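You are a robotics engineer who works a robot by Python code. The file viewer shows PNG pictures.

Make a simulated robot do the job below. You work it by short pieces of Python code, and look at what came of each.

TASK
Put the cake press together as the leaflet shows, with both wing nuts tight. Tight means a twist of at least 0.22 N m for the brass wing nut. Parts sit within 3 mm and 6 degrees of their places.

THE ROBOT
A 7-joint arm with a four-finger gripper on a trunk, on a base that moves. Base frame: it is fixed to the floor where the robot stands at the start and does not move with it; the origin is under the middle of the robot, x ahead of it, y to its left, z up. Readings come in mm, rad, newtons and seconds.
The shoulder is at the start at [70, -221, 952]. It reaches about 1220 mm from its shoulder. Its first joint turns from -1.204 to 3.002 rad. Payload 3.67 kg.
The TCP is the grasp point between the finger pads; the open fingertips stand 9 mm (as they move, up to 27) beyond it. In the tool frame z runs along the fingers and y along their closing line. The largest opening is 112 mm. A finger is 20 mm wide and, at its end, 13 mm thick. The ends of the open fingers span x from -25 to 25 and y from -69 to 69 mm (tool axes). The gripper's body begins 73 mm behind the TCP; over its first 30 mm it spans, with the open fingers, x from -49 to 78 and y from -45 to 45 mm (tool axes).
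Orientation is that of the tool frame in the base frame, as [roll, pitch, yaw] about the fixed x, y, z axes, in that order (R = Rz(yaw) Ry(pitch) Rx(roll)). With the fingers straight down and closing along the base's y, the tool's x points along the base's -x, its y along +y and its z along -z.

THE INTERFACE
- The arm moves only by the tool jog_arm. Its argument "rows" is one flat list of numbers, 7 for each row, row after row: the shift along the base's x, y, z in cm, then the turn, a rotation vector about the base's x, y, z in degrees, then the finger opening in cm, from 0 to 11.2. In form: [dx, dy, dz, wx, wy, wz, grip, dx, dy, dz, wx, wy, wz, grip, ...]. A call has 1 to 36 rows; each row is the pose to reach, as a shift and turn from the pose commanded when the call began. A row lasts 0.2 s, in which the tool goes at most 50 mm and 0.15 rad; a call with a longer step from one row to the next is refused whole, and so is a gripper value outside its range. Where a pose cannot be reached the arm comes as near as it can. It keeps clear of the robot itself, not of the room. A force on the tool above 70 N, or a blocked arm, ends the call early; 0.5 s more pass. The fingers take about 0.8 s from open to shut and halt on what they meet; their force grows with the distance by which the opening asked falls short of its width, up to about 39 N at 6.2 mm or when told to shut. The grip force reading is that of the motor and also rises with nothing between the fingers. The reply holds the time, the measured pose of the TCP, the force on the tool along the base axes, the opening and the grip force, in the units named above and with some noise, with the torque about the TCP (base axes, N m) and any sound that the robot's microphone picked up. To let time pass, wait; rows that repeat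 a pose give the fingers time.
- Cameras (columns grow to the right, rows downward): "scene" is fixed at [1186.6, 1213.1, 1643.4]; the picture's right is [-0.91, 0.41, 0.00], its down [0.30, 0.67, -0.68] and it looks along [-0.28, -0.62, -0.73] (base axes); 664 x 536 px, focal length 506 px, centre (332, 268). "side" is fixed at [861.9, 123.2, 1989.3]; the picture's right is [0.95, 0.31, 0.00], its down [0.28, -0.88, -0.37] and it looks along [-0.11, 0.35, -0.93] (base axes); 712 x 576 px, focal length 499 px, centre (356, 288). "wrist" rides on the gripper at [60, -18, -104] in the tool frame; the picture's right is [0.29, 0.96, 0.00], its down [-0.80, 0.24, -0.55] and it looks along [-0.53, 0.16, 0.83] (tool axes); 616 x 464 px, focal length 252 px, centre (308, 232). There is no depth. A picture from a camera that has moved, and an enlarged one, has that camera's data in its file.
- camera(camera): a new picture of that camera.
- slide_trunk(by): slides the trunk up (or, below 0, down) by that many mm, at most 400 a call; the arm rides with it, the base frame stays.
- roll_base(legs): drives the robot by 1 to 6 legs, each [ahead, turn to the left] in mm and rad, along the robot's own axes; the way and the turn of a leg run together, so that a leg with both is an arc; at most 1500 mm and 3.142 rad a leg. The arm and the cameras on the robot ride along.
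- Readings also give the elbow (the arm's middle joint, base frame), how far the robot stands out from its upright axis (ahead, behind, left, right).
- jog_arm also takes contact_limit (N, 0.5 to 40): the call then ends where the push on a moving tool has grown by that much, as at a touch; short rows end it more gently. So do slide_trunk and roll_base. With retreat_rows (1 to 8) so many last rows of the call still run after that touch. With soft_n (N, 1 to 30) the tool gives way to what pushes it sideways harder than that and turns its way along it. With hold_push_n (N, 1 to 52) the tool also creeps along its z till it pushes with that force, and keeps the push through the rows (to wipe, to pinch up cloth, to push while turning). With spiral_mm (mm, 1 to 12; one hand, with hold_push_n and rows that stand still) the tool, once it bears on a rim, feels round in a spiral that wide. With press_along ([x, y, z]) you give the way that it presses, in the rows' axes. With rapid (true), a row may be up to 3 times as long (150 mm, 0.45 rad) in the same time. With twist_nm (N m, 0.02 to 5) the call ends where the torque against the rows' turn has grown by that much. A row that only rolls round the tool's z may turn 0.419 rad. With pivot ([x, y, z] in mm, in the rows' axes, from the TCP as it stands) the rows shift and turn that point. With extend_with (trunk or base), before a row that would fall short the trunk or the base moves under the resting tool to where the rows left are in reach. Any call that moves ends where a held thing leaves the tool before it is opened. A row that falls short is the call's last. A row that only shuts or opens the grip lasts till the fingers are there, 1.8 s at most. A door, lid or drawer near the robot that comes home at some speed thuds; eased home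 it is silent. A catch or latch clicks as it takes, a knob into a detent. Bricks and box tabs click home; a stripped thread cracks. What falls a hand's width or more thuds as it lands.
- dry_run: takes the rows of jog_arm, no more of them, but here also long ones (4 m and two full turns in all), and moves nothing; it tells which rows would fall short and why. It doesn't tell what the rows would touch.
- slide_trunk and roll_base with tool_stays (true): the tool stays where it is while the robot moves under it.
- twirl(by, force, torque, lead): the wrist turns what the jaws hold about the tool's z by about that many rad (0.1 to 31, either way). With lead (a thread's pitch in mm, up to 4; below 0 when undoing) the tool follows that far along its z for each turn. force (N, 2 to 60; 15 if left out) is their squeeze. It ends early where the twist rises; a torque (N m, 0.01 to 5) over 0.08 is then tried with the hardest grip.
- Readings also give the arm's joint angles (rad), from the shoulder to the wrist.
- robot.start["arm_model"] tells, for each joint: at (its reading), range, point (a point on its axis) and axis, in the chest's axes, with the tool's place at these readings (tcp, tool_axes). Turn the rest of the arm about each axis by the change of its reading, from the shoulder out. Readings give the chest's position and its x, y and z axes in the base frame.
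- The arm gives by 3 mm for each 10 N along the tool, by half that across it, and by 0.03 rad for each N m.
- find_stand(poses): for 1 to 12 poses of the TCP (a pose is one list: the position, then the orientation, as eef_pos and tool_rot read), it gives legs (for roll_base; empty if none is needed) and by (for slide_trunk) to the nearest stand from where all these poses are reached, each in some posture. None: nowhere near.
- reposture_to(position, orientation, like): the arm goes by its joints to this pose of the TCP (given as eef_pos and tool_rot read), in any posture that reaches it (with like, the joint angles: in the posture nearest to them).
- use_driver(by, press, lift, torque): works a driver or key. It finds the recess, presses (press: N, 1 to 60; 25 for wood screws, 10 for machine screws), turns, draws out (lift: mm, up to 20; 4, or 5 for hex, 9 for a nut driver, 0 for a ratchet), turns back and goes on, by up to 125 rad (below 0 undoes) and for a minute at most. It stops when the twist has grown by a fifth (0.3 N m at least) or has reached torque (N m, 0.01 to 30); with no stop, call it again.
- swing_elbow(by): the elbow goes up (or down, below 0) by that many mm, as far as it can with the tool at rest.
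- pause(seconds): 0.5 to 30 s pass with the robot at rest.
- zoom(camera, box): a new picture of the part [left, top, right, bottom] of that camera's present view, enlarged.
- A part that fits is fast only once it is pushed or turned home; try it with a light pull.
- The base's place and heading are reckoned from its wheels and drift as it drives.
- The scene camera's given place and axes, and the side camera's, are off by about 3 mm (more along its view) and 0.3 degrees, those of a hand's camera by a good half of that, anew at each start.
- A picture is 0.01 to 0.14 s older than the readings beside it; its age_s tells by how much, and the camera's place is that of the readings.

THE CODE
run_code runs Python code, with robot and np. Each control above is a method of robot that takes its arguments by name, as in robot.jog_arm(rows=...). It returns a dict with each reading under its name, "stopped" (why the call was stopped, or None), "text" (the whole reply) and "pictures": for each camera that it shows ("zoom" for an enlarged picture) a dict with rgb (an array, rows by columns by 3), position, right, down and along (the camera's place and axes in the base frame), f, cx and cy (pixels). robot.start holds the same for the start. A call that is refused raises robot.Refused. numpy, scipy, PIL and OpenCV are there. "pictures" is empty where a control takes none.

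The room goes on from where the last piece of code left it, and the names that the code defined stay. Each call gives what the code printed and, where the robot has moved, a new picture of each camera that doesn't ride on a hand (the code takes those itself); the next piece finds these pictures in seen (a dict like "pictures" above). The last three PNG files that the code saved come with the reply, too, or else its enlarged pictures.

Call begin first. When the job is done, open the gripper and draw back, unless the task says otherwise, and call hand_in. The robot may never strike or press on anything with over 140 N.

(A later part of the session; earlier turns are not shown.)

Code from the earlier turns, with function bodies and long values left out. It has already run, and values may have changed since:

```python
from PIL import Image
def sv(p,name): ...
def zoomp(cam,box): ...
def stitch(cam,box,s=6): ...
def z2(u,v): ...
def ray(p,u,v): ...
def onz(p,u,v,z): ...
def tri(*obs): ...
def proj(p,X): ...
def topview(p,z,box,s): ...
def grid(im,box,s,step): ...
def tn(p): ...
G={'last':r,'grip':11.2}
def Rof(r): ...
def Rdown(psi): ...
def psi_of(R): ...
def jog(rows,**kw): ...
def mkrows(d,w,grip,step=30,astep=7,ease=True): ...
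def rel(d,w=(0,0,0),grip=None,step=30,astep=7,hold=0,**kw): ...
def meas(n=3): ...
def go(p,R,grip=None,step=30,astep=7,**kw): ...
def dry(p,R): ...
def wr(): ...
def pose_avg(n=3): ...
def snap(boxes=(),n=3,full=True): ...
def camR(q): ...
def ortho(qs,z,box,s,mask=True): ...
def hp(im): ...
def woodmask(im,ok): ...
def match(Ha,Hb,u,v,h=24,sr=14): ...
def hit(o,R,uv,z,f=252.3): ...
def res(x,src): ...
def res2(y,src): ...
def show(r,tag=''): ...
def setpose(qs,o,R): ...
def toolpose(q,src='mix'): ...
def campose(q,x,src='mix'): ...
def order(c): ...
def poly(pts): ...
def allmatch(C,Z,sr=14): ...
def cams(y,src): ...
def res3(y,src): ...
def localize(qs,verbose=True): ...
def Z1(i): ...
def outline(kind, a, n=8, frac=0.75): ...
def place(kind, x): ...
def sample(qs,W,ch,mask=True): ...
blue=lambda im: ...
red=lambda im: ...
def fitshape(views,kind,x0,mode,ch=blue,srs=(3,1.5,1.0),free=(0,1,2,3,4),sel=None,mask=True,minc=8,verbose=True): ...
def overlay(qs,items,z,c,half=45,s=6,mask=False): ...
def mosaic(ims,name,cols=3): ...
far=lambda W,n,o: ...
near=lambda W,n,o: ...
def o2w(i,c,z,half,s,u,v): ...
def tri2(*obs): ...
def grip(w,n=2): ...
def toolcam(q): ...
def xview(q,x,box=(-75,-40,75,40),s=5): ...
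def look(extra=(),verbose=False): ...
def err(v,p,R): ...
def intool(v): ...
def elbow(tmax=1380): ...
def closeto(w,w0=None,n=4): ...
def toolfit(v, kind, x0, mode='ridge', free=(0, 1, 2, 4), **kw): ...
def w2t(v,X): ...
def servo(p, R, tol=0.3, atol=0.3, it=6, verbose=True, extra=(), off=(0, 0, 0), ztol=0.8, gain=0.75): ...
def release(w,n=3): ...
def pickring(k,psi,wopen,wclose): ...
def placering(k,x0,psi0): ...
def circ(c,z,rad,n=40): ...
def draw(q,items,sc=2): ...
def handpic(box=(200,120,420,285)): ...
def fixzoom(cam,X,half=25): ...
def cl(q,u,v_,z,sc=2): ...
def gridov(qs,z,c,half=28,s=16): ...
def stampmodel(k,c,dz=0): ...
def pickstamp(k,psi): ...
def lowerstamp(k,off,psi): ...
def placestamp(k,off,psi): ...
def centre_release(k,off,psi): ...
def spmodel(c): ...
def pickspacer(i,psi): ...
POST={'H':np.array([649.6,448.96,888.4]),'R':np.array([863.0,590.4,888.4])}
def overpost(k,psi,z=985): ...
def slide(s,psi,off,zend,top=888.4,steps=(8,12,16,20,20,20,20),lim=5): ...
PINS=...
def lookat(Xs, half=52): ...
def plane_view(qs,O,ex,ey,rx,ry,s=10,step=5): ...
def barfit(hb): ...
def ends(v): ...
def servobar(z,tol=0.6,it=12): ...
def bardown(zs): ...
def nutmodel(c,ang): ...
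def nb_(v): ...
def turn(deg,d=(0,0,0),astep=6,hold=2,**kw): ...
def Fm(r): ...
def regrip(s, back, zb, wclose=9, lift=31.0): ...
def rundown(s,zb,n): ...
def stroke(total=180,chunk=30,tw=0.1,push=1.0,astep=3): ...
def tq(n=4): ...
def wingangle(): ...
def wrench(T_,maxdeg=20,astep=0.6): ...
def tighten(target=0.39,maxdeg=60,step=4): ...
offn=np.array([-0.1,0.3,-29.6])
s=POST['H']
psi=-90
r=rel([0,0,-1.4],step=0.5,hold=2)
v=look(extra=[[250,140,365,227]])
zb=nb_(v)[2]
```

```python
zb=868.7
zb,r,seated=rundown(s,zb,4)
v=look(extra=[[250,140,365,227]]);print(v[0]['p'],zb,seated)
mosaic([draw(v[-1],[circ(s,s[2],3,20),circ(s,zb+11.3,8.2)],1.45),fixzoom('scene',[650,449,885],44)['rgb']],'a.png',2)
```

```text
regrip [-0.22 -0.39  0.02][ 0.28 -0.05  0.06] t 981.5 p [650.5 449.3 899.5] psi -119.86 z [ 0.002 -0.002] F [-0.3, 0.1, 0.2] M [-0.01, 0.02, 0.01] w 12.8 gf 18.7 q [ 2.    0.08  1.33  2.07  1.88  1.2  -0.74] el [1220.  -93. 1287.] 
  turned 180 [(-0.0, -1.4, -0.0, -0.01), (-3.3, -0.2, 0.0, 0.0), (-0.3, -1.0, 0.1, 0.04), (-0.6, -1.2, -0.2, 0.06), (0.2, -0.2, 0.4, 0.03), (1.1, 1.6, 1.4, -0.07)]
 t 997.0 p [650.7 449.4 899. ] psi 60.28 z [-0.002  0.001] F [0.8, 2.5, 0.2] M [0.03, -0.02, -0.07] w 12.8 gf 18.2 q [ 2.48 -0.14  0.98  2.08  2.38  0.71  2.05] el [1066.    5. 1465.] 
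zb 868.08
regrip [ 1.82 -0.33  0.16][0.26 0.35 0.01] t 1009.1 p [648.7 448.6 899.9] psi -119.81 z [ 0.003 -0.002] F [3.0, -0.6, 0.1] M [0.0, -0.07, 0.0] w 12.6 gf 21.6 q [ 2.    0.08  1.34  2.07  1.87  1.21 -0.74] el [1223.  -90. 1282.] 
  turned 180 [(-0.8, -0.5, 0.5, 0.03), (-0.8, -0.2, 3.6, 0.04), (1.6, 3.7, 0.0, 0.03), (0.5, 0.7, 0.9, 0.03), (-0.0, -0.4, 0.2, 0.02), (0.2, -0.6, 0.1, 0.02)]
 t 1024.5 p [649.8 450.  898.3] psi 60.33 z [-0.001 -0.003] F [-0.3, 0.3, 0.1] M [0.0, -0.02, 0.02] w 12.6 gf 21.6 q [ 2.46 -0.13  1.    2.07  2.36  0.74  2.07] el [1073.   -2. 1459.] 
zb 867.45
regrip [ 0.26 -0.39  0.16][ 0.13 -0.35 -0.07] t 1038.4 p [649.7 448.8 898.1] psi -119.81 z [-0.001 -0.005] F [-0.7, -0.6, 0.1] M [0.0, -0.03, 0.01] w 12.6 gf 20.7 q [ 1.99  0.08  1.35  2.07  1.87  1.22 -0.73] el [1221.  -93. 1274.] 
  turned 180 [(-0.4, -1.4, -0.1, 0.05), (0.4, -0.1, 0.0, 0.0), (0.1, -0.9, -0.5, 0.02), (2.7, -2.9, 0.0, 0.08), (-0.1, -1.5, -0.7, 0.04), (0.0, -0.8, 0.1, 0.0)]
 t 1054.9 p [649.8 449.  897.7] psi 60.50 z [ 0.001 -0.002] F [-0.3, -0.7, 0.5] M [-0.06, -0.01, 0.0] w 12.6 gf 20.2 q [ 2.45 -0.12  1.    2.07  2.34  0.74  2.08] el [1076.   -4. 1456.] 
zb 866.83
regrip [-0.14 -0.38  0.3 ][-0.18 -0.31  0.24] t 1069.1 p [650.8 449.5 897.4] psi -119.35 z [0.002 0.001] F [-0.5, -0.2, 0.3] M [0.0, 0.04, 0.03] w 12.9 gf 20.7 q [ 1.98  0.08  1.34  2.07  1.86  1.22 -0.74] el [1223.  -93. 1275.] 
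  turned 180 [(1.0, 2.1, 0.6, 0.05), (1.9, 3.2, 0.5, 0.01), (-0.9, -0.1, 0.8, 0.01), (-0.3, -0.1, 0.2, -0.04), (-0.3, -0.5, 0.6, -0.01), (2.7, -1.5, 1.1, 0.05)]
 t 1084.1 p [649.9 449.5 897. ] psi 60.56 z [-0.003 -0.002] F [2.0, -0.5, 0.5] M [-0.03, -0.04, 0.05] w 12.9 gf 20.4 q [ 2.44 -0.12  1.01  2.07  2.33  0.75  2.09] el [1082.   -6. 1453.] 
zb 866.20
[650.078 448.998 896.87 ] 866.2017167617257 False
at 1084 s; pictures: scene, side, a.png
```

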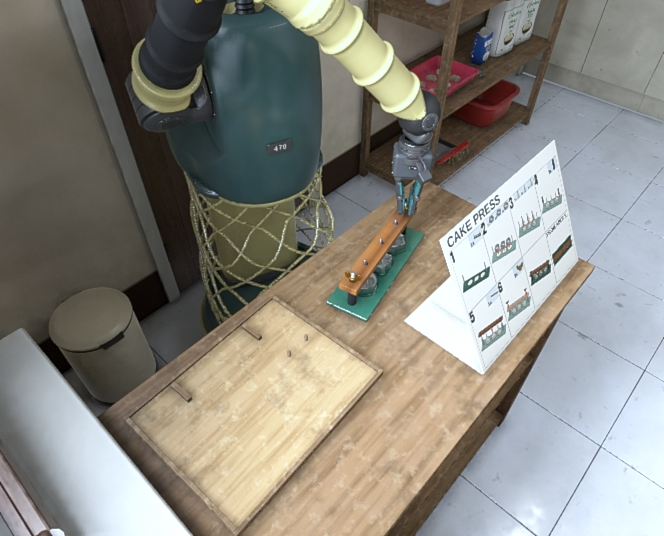

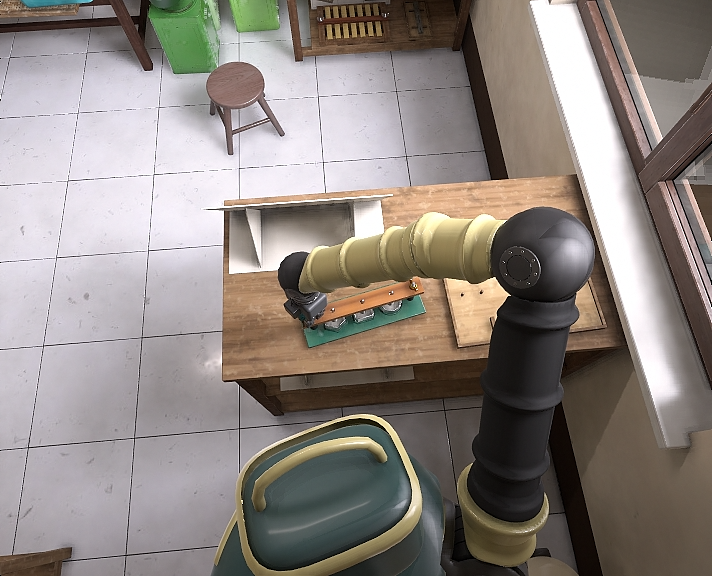

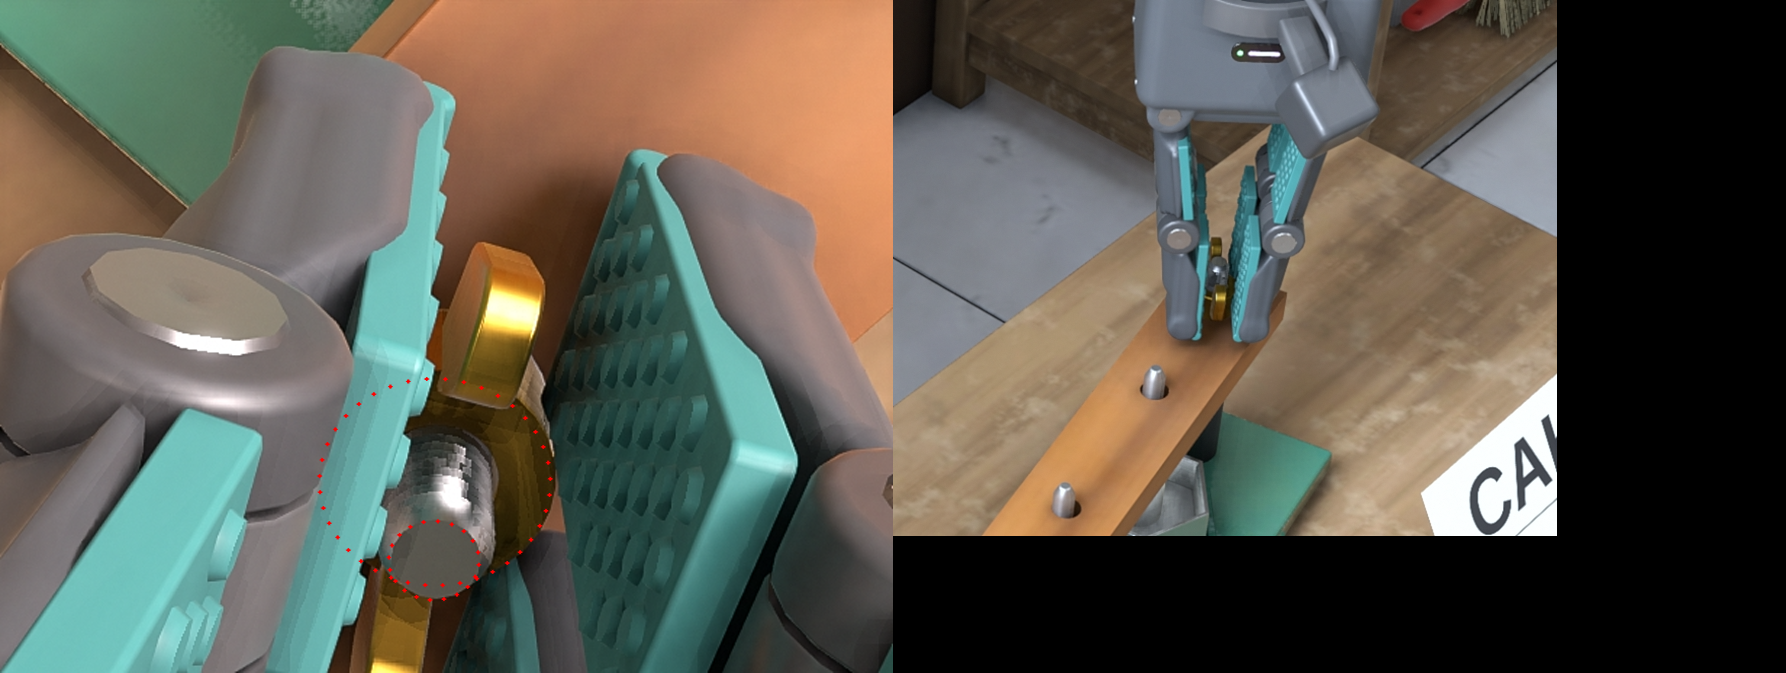

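```python
zb,r,seated=rundown(s,zb,4)
v=look(extra=[[250,140,365,227]]);print(v[0]['p'],zb,seated)
mosaic([draw(v[-1],[circ(s,s[2],3,20),circ(s,zb+11.3,8.2)],1.45),fixzoom('scene',[650,449,885],44)['rgb']],'a.png',2)
```

```text
regrip [0.02 0.28 0.17][ 0.02  0.33 -0.47] t 1096.2 p [650.5 449.5 896.8] psi -119.35 z [-0.001 -0.001] F [-0.7, 0.2, 0.6] M [0.01, -0.03, 0.05] w 12.9 gf 20.3 q [ 1.98  0.08  1.35  2.07  1.86  1.23 -0.74] el [1223.  -95. 1271.] 
  turned 180 [(-1.0, -0.6, 0.5, 0.0), (-0.7, -0.0, 0.4, 0.03), (0.7, -1.2, 0.5, 0.04), (-0.6, -0.4, 0.5, 0.01), (-0.4, -0.1, 3.4, 0.05), (0.8, 2.5, 0.8, 0.03)]
 t 1111.2 p [651.1 448.3 898.6] psi 60.39 z [-0.004 -0.004] F [1.2, 3.0, 0.9] M [0.01, -0.04, 0.03] w 12.9 gf 19.8 q [ 2.43 -0.11  1.01  2.07  2.31  0.76  2.1 ] el [1088.  -12. 1450.] 
zb 865.58
regrip [-0.44 -0.49  0.49][0.05 0.58 0.25] t 1124.5 p [650.3 448.1 897.9] psi -119.58 z [ 0.004 -0.002] F [-0.8, -1.9, 0.0] M [-0.01, -0.03, 0.02] w 12.6 gf 22.2 q [ 1.97  0.08  1.35  2.07  1.85  1.23 -0.73] el [1223.  -95. 1268.] 
  turned 180 [(-0.2, -0.2, 0.9, -0.01), (2.9, -1.4, 1.0, 0.07), (3.7, 0.6, 0.9, 0.0), (-0.6, -0.7, 0.2, 0.0), (-3.0, 0.8, 0.7, 0.01), (-0.4, -0.2, 0.6, 0.02)]
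 t 1139.5 p [650.6 448.8 895.9] psi 60.39 z [-0.005 -0.002] F [-0.2, -0.3, -0.1] M [0.02, -0.03, 0.02] w 12.6 gf 22.0 q [ 2.41 -0.1   1.02  2.08  2.28  0.76  2.12] el [1094.  -13. 1442.] 
zb 864.95
regrip [-0.21 -0.35  0.01][-0.21 -0.18  0.45] t 1153.0 p [650.4 449.2 896.9] psi -119.58 z [-0.001 -0.003] F [-1.4, -0.5, -0.7] M [-0.01, -0.07, 0.01] w 12.8 gf 20.6 q [ 1.96  0.08  1.36  2.07  1.85  1.23 -0.73] el [1230.  -96. 1264.] 
  turned 141 [(1.0, 1.6, 0.1, 0.0), (-0.3, -0.4, 0.5, 0.05), (2.4, -2.3, 3.1, 0.04), (-0.1, -0.8, 0.7, 0.02), (0.1, 0.3, 0.7, 0.04)]
 t 1166.5 p [650.3 448.9 896.4] psi 99.75 z [ 0.003 -0.001] F [0.1, 0.3, 0.7] M [-0.01, -0.01, 0.04] w 12.8 gf 19.9 q [ 2.28 -0.03  1.12  2.07  2.11  0.9   1.57] el [1141.  -44. 1404.] STOP:stopped in row 9: the torque grew by the amount asked; the commanded pose is now the measured one
zb 864.46
[650.256 448.89  895.354] 864.4622415803341 True
at 1167 s; pictures: scene, side, a.png
```

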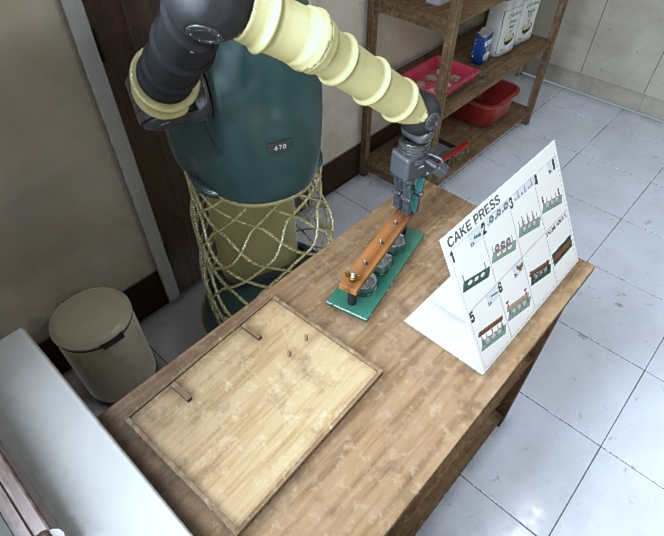

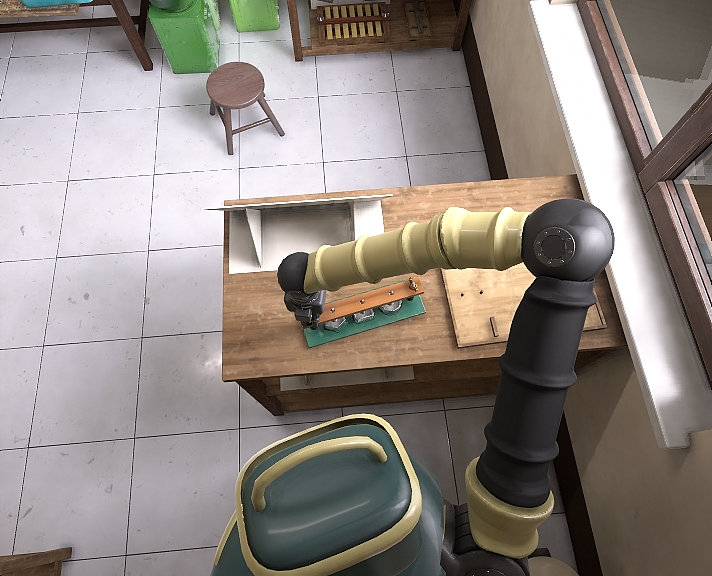

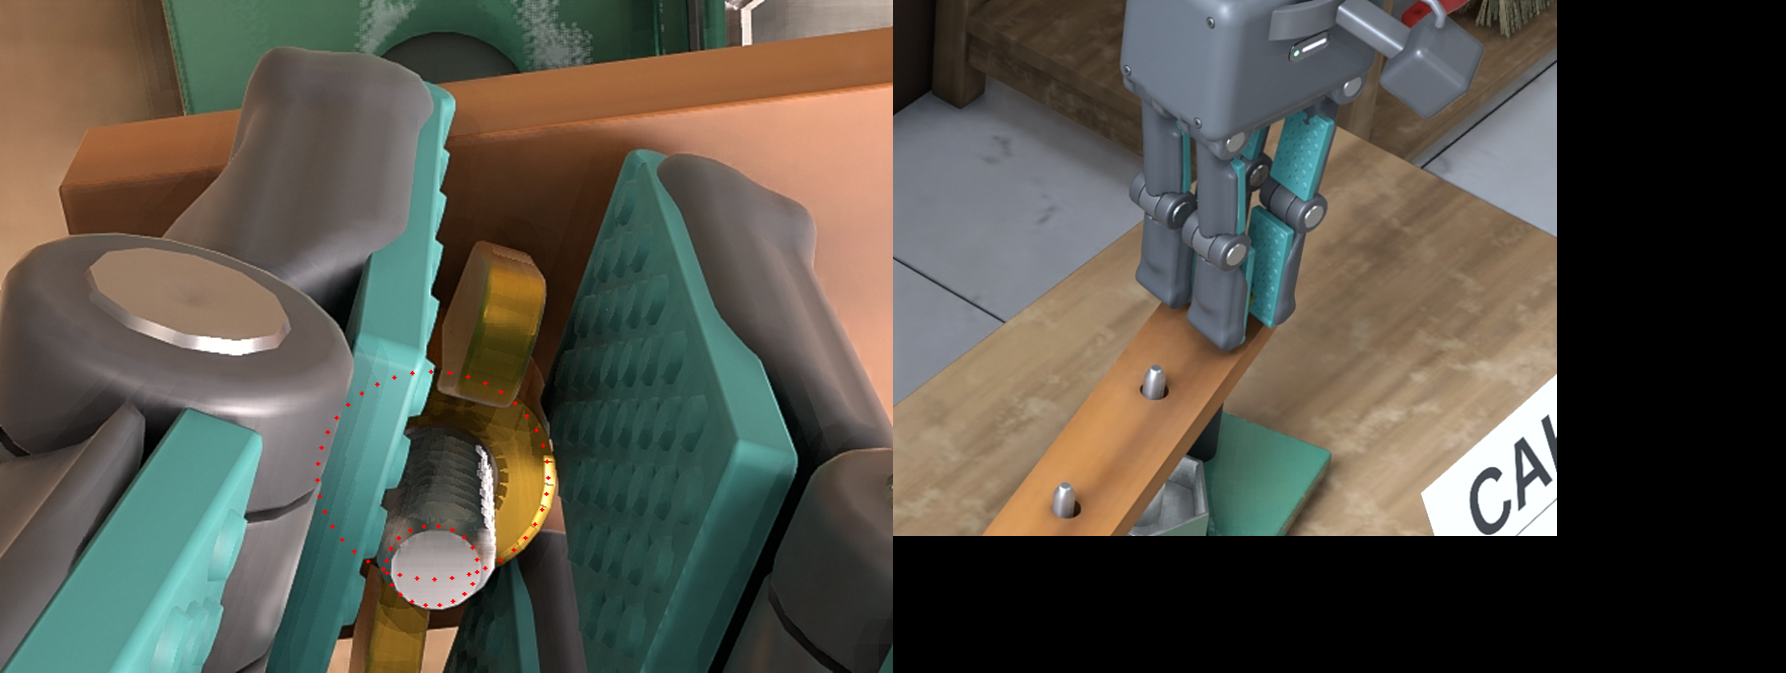

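```python
r=regrip(s,180,zb,wclose=9,lift=30.7)
r=closeto(0,n=1);show(r)
h=tighten(target=0.26,maxdeg=84,step=7)
v=look(extra=[[250,140,365,227]]);print(v[0]['p'],psi_of(v[0]['R']))
mosaic([draw(v[-1],[circ(s,s[2],3,20),circ(s,zb+11.3,8.2)],1.45),fixzoom('scene',[740,510,850],65)['rgb']],'a.png',2)
```

```text
regrip [-0.12 -0.69  0.08][ 0.2  -0.05  0.06] t 1181.6 p [649.3 448.2 894.9] psi -80.44 z [-0.002 -0.001] F [-0.4, -0.1, 0.4] M [0.0, 0.01, 0.01] w 12.8 gf 19.1 q [ 1.9   0.09  1.4   2.07  1.8   1.29 -1.39] el [1237. -104. 1241.] 
 t 1182.8 p [649.3 448.3 894.9] psi -80.33 z [-0.002 -0.001] F [-0.6, -1.8, -0.2] M [-0.02, 0.03, 0.08] w 12.8 gf 38.8 q [ 1.9   0.09  1.4   2.07  1.8   1.29 -1.39] el [1237. -104. 1241.] 
start 0.050 [-0.6 -1.6 -0.2]
cmd 7 got 6.9  M 0.09 then [0.07, 0.09] [ 0.4 -1.4 -0.4] w 12.8 38.4 
cmd 14 got 14.0  M 0.13 then [0.14, 0.09] [-0.2 -1.9 -3.4] w 12.8 39.3 
cmd 21 got 21.3  M 0.16 then [0.09, 0.05] [ 0.2 -0.7 -0.2] w 12.8 38.9 
cmd 28 got 28.2  M 0.15 then [0.11, 0.09] [ 0.1 -2.3  0.1] w 12.8 38.7 
cmd 35 got 35.2  M 0.16 then [0.07, 0.14] [ 2.2  1.6 -0. ] w 12.8 38.4 
cmd 42 got 42.1  M 0.17 then [0.08, 0.07] [-0.8 -1.6 -0.5] w 12.8 38.3 
cmd 49 got 49.0  M 0.19 then [0.1, 0.07] [ 2.7 -3.  -0.4] w 12.8 39.0 
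cmd 56 got 56.2  M 0.17 then [0.12, 0.1] [-0.5 -2.2 -0.8] w 12.8 39.0 
cmd 63 got 63.1  M 0.18 then [0.13, 0.1] [-0.8 -1.5  0.4] w 12.8 38.7 
cmd 70 got 69.8  M 0.23 then [0.11, 0.14] [-3.6 -0.2 -0.2] w 12.8 38.7 
cmd 77 got 76.8  M 0.15 then [0.11, 0.06] [-0.2 -1.   2.2] w 12.8 38.4 
cmd 84 got 83.8  M 0.22 then [0.17, 0.06] [1.2 2.6 3. ] w 12.8 38.5 
[649.698 449.241 894.374] -164.20482160602305
at 1213 s; pictures: scene, side, a.png
```

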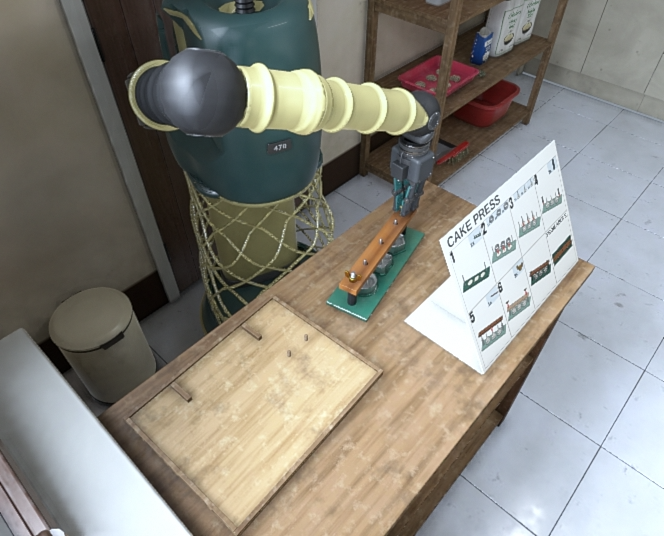

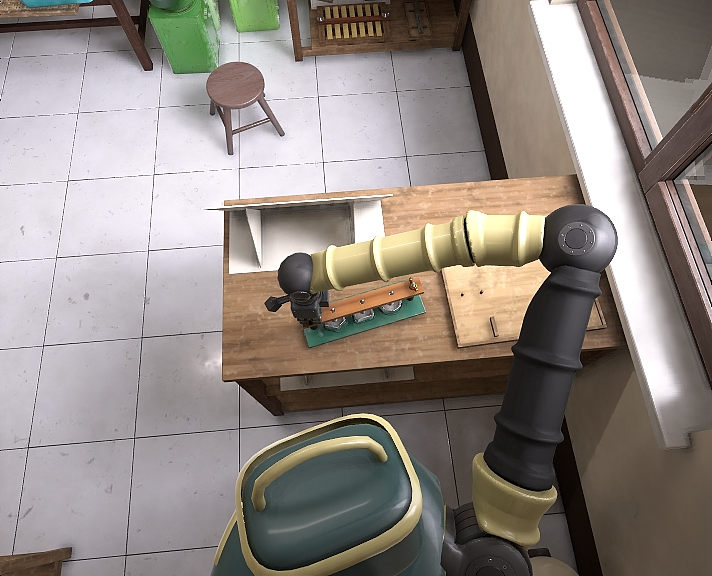

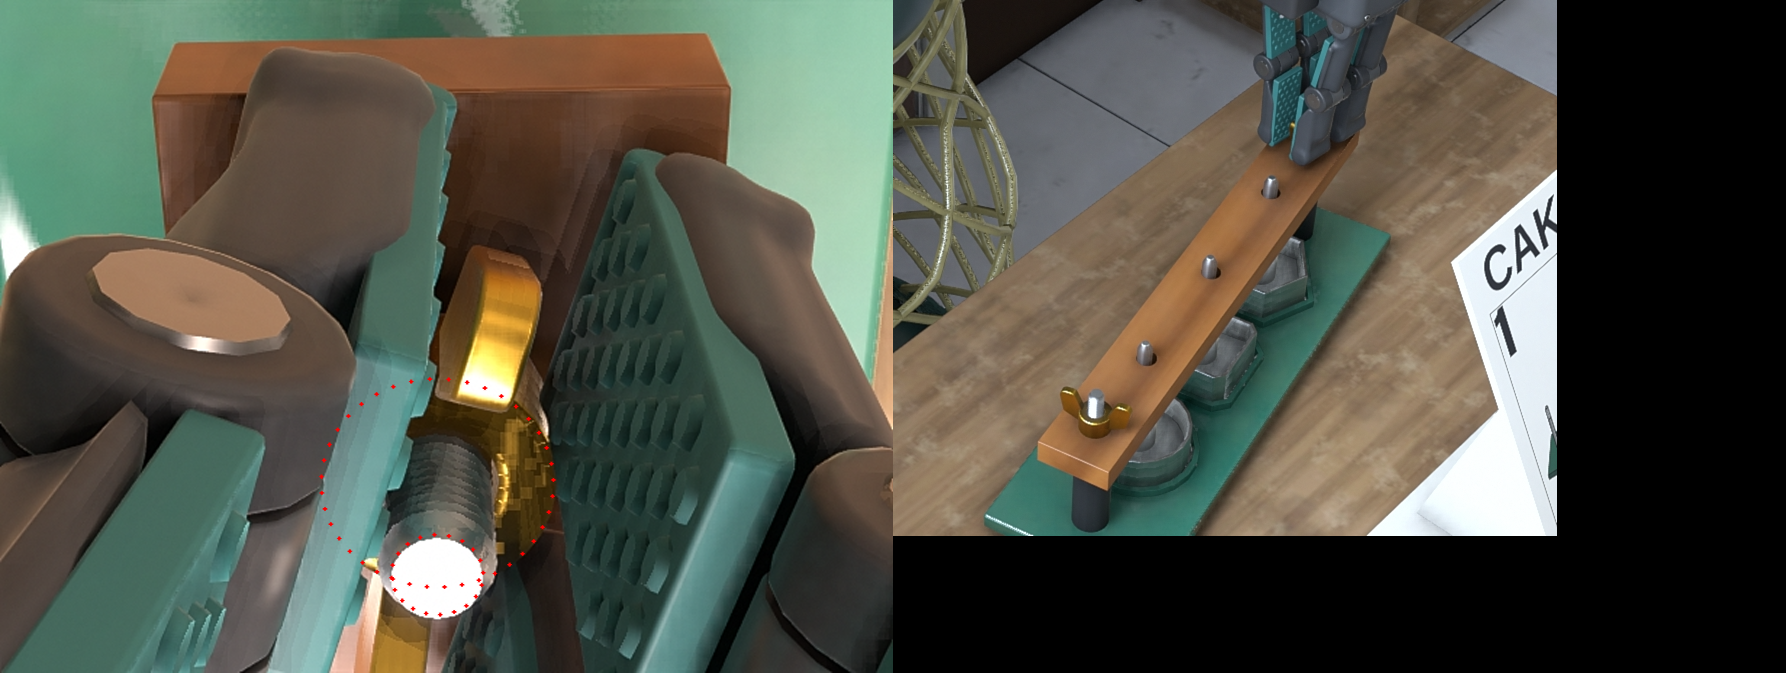

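```python
h=tighten(target=0.39,maxdeg=75,step=5)
v=look(extra=[[250,140,365,227]]);print(v[0]['p'],psi_of(v[0]['R']))
mosaic([draw(v[-1],[circ(s,s[2],3,20),circ(s,zb+11.3,8.2)],1.45),fixzoom('scene',[740,510,850],65)['rgb']],'a.png',2)
```

```text
start 0.090 [0.9 2.1 3.2]
cmd 5 got 5.2  M 0.21 then [0.19, 0.13] [1.4 3.  0.6] w 12.8 38.5 
cmd 10 got 10.1  M 0.23 then [0.11, 0.14] [-0.8 -1.1  0.2] w 12.8 39.3 
cmd 15 got 15.1  M 0.22 then [0.23, 0.16] [0.9 3.2 0.8] w 12.8 38.8 
cmd 20 got 20.1  M 0.26 then [0.18, 0.1] [0.3 0.  3.6] w 12.8 38.7 
cmd 25 got 24.9  M 0.28 then [0.18, 0.16] [ 0.  -0.4  0.2] w 12.8 38.5 
cmd 30 got 29.9  M 0.30 then [0.21, 0.29] [-0.4 -1.1  0.7] w 12.8 38.4 
cmd 35 got 34.8  M 0.37 then [0.23, 0.18] [-2.8  0.5  0.8] w 13.0 39.6 
cmd 40 got 39.8  M 0.35 then [0.25, 0.18] [-0.3 -1.   0.4] w 13.0 38.5 
cmd 45 got 44.9  M 0.40 then [0.2, 0.17] [-0.2 -0.6  1. ] w 13.0 38.3 
cmd 50 got 50.3  M 0.00 then [-0.03, -0.1] [-0.2 -0.8  0.1] w 12.0 38.8 
cmd 55 got 54.9  M 0.35 then [0.23, 0.16] [-1.  -0.6 -0. ] w 12.0 38.6 
cmd 60 got 60.1  M 0.39 then [0.27, 0.15] [ 0.6 -0.2  0.4] w 12.0 38.6 
cmd 65 got 64.9  M 0.34 then [0.29, 0.19] [0.2 0.6 3.4] w 12.0 38.5 
cmd 70 got 70.1  M 0.41 then [0.23, 0.18] [-1.2  0.2  0.8] w 12.0 39.2 
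cmd 75 got 75.0  M 0.44 then [0.34, 0.18] [ 0.  -0.8  0.6] w 12.0 38.9 
[650.067 449.158 894.19 ] 120.70610577225612
at 1246 s; pictures: scene, side, a.png
```

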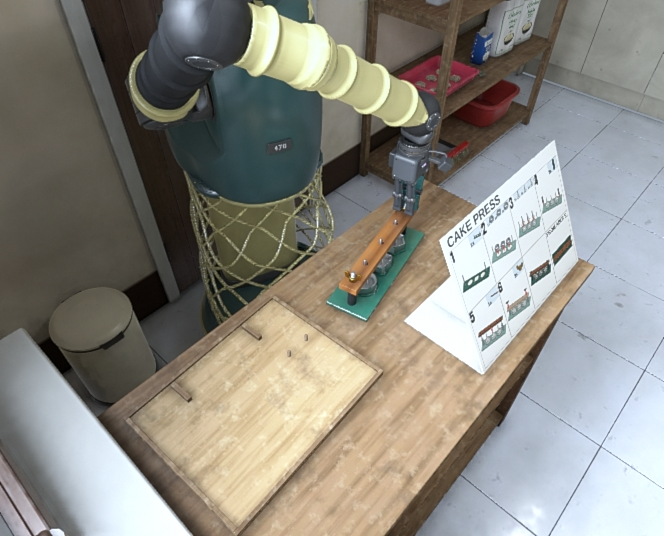

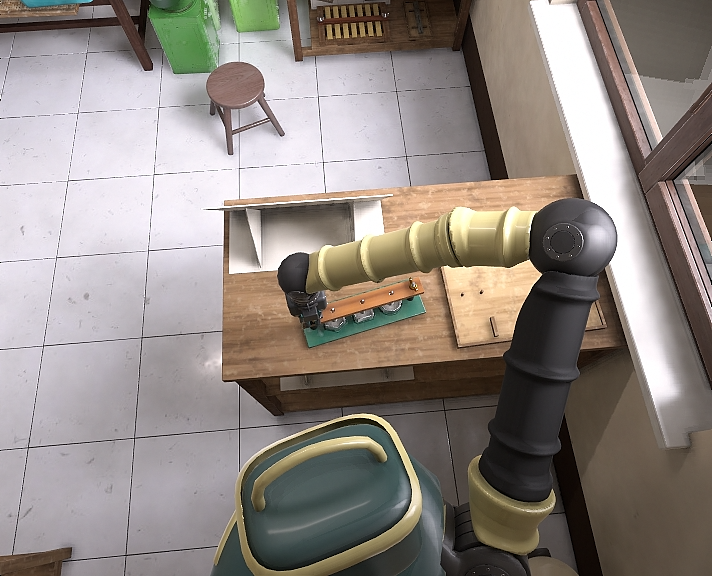

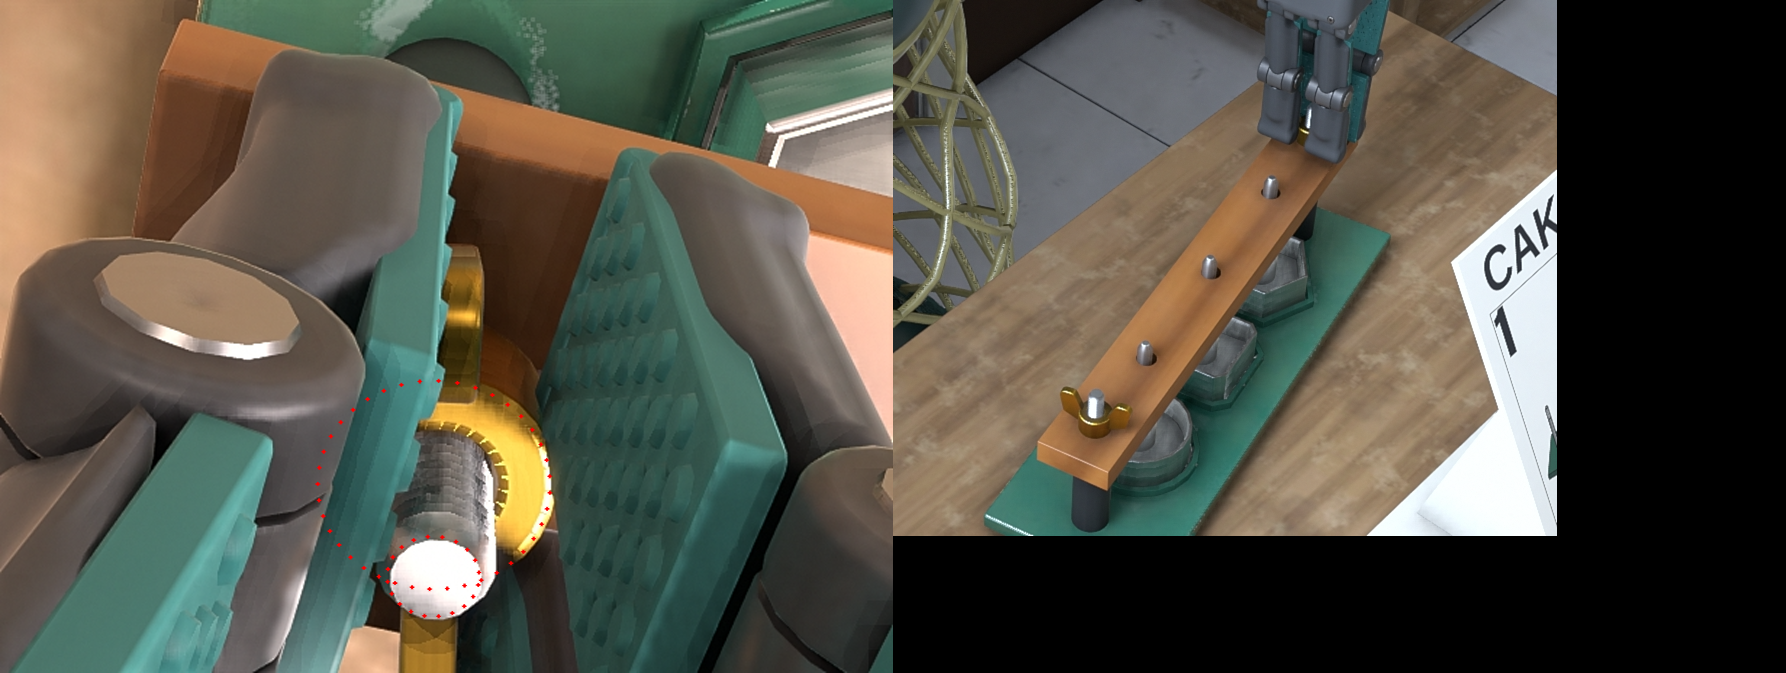

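```python
p0=psi_of(Rof(G['last']))
for i in range(2):
    r=turn(2.4,astep=0.12,hold=0,twist_nm=0.45);print('%.1f'%(p0-psi_of(Rof(r))),r['torque'],r['ft_force'],r['stopped'])
    if r['stopped']: break
r=closeto(12,n=2);r=release(40);show(r)
r=rel([0,0,35],step=6);show(r)
r=rel([0,0,50]);show(r)
r=go([720,470,1000],-170,grip=112);show(r)
r=go([770,520,1010],-75);show(r);va=lookat(PINS.values())
mosaic([overlay(va,[circ(X,X[2],3 if k in 'HR' else 2,16)]+([circ(X,875.6,8.2,30)] if k in 'HR' else [circ(X,864.5,5.3,24)]),875.5,X,half=26,s=7) for k,X in PINS.items()],'a.png',5)
sv(fixzoom('scene',[752,528,835],70),'b.png')
sv(va[0],'c.png')
```

```text
2.3 [0.03, 0.01, 0.3] [-1.1, -0.3, 0.5] None
4.5 [0.02, -0.02, 0.27] [0.2, -0.9, 0.5] None
 t 1257.5 p [649.2 447.9 894.9] psi 115.97 z [0.002 0.001] F [0.3, -0.4, 0.2] M [0.02, -0.02, 0.02] w 39.6 gf 0.0 q [ 2.23 -0.01  1.15  2.07  2.05  0.96  1.33] el [1160.  -56. 1378.] 
 t 1259.5 p [649.3 448.  930.7] psi 115.97 z [0.002 0.001] F [0.2, 0.8, -0.9] M [0.01, 0.01, 0.02] w 39.6 gf 0.1 q [2.26 0.02 1.2  2.07 2.1  1.   1.3 ] el [1170.  -42. 1398.] 
 t 1260.4 p [650.  448.  979.5] psi 115.97 z [0.001 0.003] F [0.4, 0.3, -0.2] M [0.06, 0.01, 0.01] w 39.6 gf 0.1 q [2.29 0.06 1.26 2.04 2.17 1.08 1.26] el [1181.  -21. 1409.] 
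 t 1263.5 p [719.8 470.5 999.5] psi -170.45 z [ 0.    -0.001] F [0.2, -0.1, 0.3] M [-0.03, -0.01, 0.03] w 112.2 gf 0.0 q [2.1  0.26 1.41 2.12 2.02 1.31 0.01] el [1295.  -25. 1330.] 
 t 1267.1 p [ 768.7  520.4 1009.8] psi -74.89 z [-0.001  0.001] F [-0.1, 0.2, 0.1] M [-0.02, 0.0, 0.0] w 112.2 gf 0.1 q [ 1.9   0.39  1.58  2.09  1.91  1.54 -1.71] el [1365.  -23. 1233.] 
loc n 217 d [ 0.39 -0.4  -0.31  0.17 -0.25  1.01] res 0.04
at 1267 s; pictures: scene, side, a.png, b.png, c.png
```

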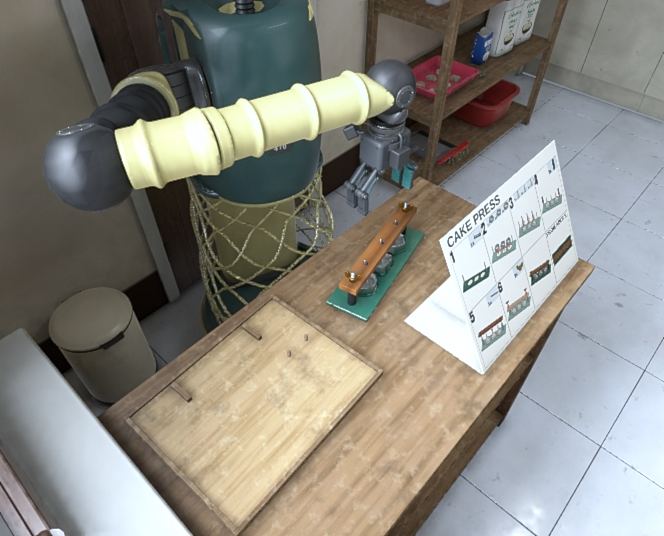

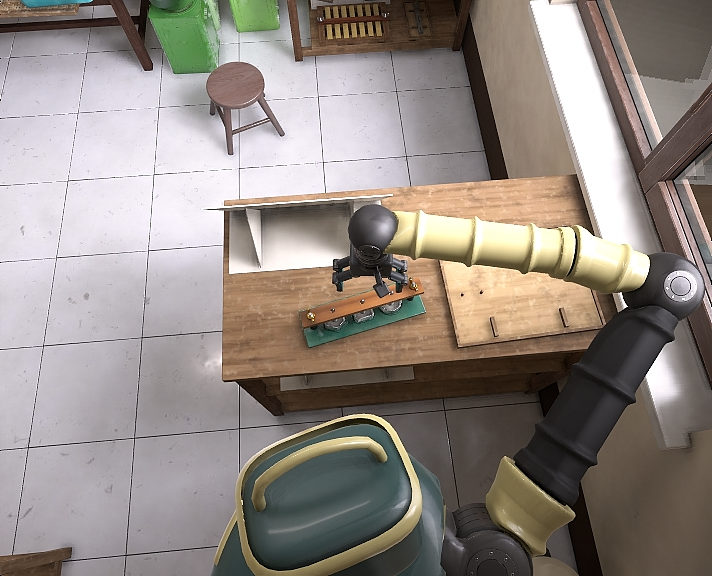

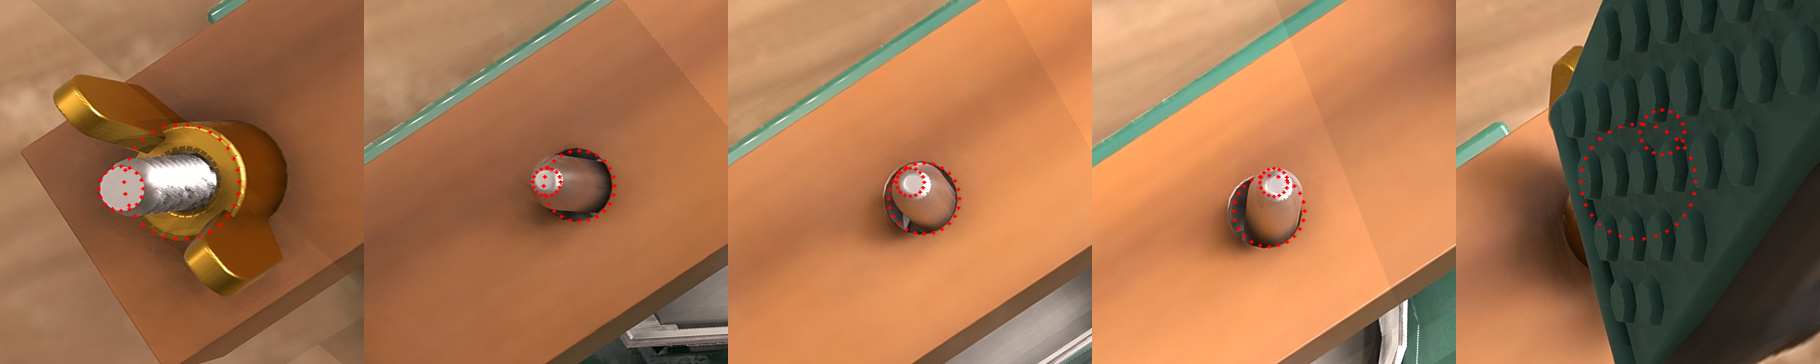

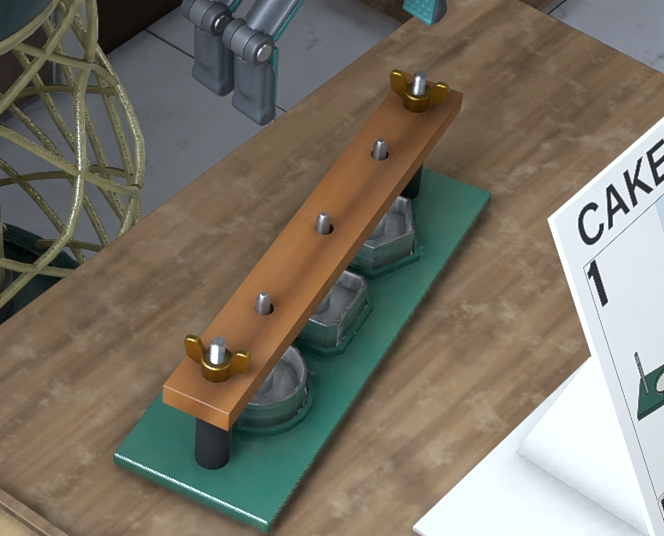

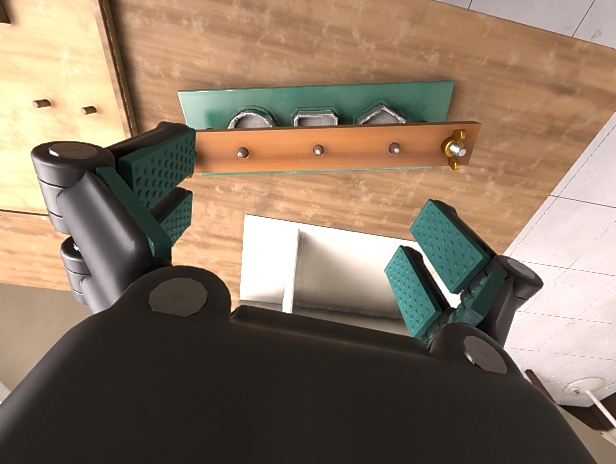

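```python
r=robot.swing_elbow(by=150);G['last']=r;show(r)
r=go([880,590,990],-110);show(r)
vb=lookat([POST['R']]);sR=POST['R']
u=np.array([np.cos(np.radians(130.6)),np.sin(np.radians(130.6)),0])
wl=np.array([np.r_[sR[:2],885]+u*t for t in (-18,-16,-14,14,16,18)])
im=overlay(vb,[circ(sR,888.4,3,20),circ(sR,875.6,8.2),wl],875.6,sR,half=28,s=10)
r=go([860,440,1120],-110);show(r)
r=robot.pause(seconds=2);show(r);print([l for l in r['text'].split('\n') if 'sound' in l])
mosaic([im,fixzoom('scene',[752,528,835],70)['rgb']],'a.png',2)
```

```text
t 1269.2 p [ 768.8  520.3 1009.6] psi -74.77 z [-0.001 -0.   ] F [0.1, -0.8, 0.2] M [-0.04, -0.02, 0.0] w 112.2 gf 0.0 q [ 2.23  0.34  1.25  2.09  2.1   1.23 -1.85] el [1319.   29. 1372.] 
 t 1271.4 p [880.9 591.4 990.4] psi -110.12 z [-0.001  0.   ] F [-0.7, -0.5, 0.4] M [0.04, -0.01, 0.02] w 112.2 gf 0.0 q [ 2.28  0.51  1.06  2.09  2.08  1.2  -1.48] el [1383.   96. 1371.] 
loc n 192 d [-0.52 -0.   -0.24  0.42 -0.06  0.88] res 0.04
 t 1274.0 p [ 861.1  437.3 1120.5] psi -110.12 z [-0.     0.001] F [-0.2, 0.6, -0.2] M [-0.02, 0.02, 0.03] w 112.2 gf 0.1 q [ 2.52  0.54  1.26  2.24  2.35  1.31 -1.33] el [1361.  182. 1442.] 
 t 1276.0 p [ 861.   437.6 1120.4] psi -110.12 z [-0.001  0.   ] F [0.1, 0.1, -0.1] M [-0.02, 0.01, -0.01] w 112.2 gf 0.1 q [ 2.52  0.54  1.26  2.24  2.35  1.31 -1.33] el [1360.  178. 1443.] 
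[]
at 1276 s; pictures: scene, side, a.png
```

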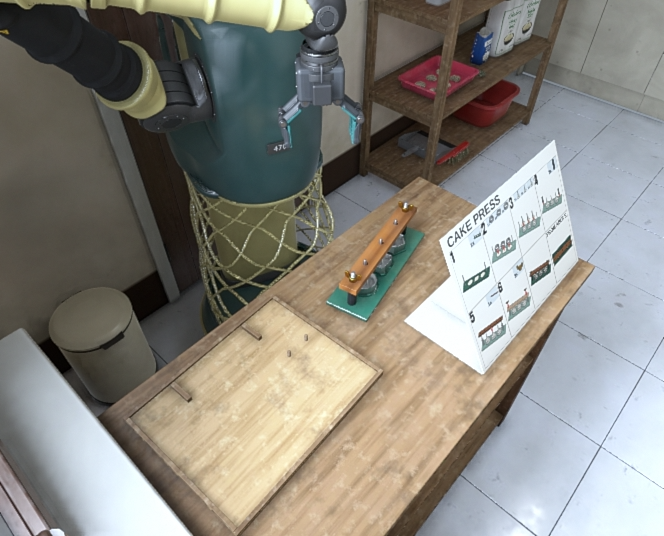

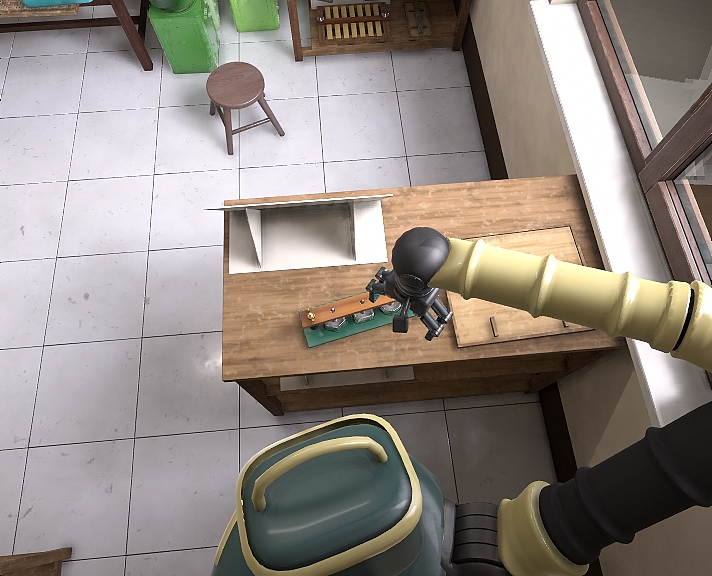

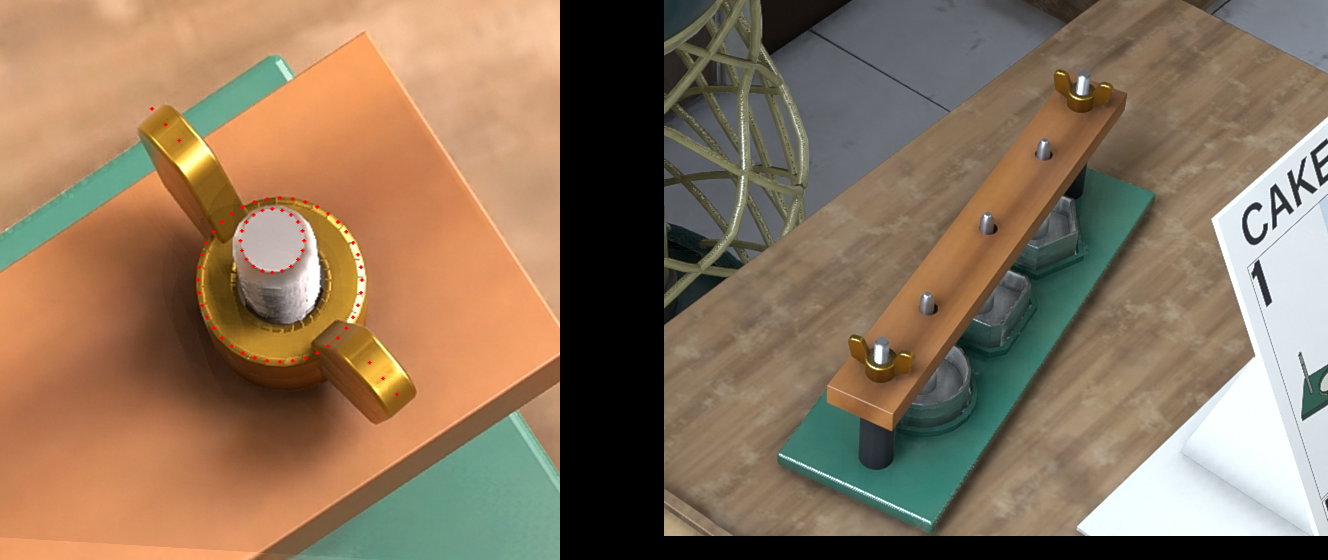

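Request:
hand_in()

```text
Handed in.
```

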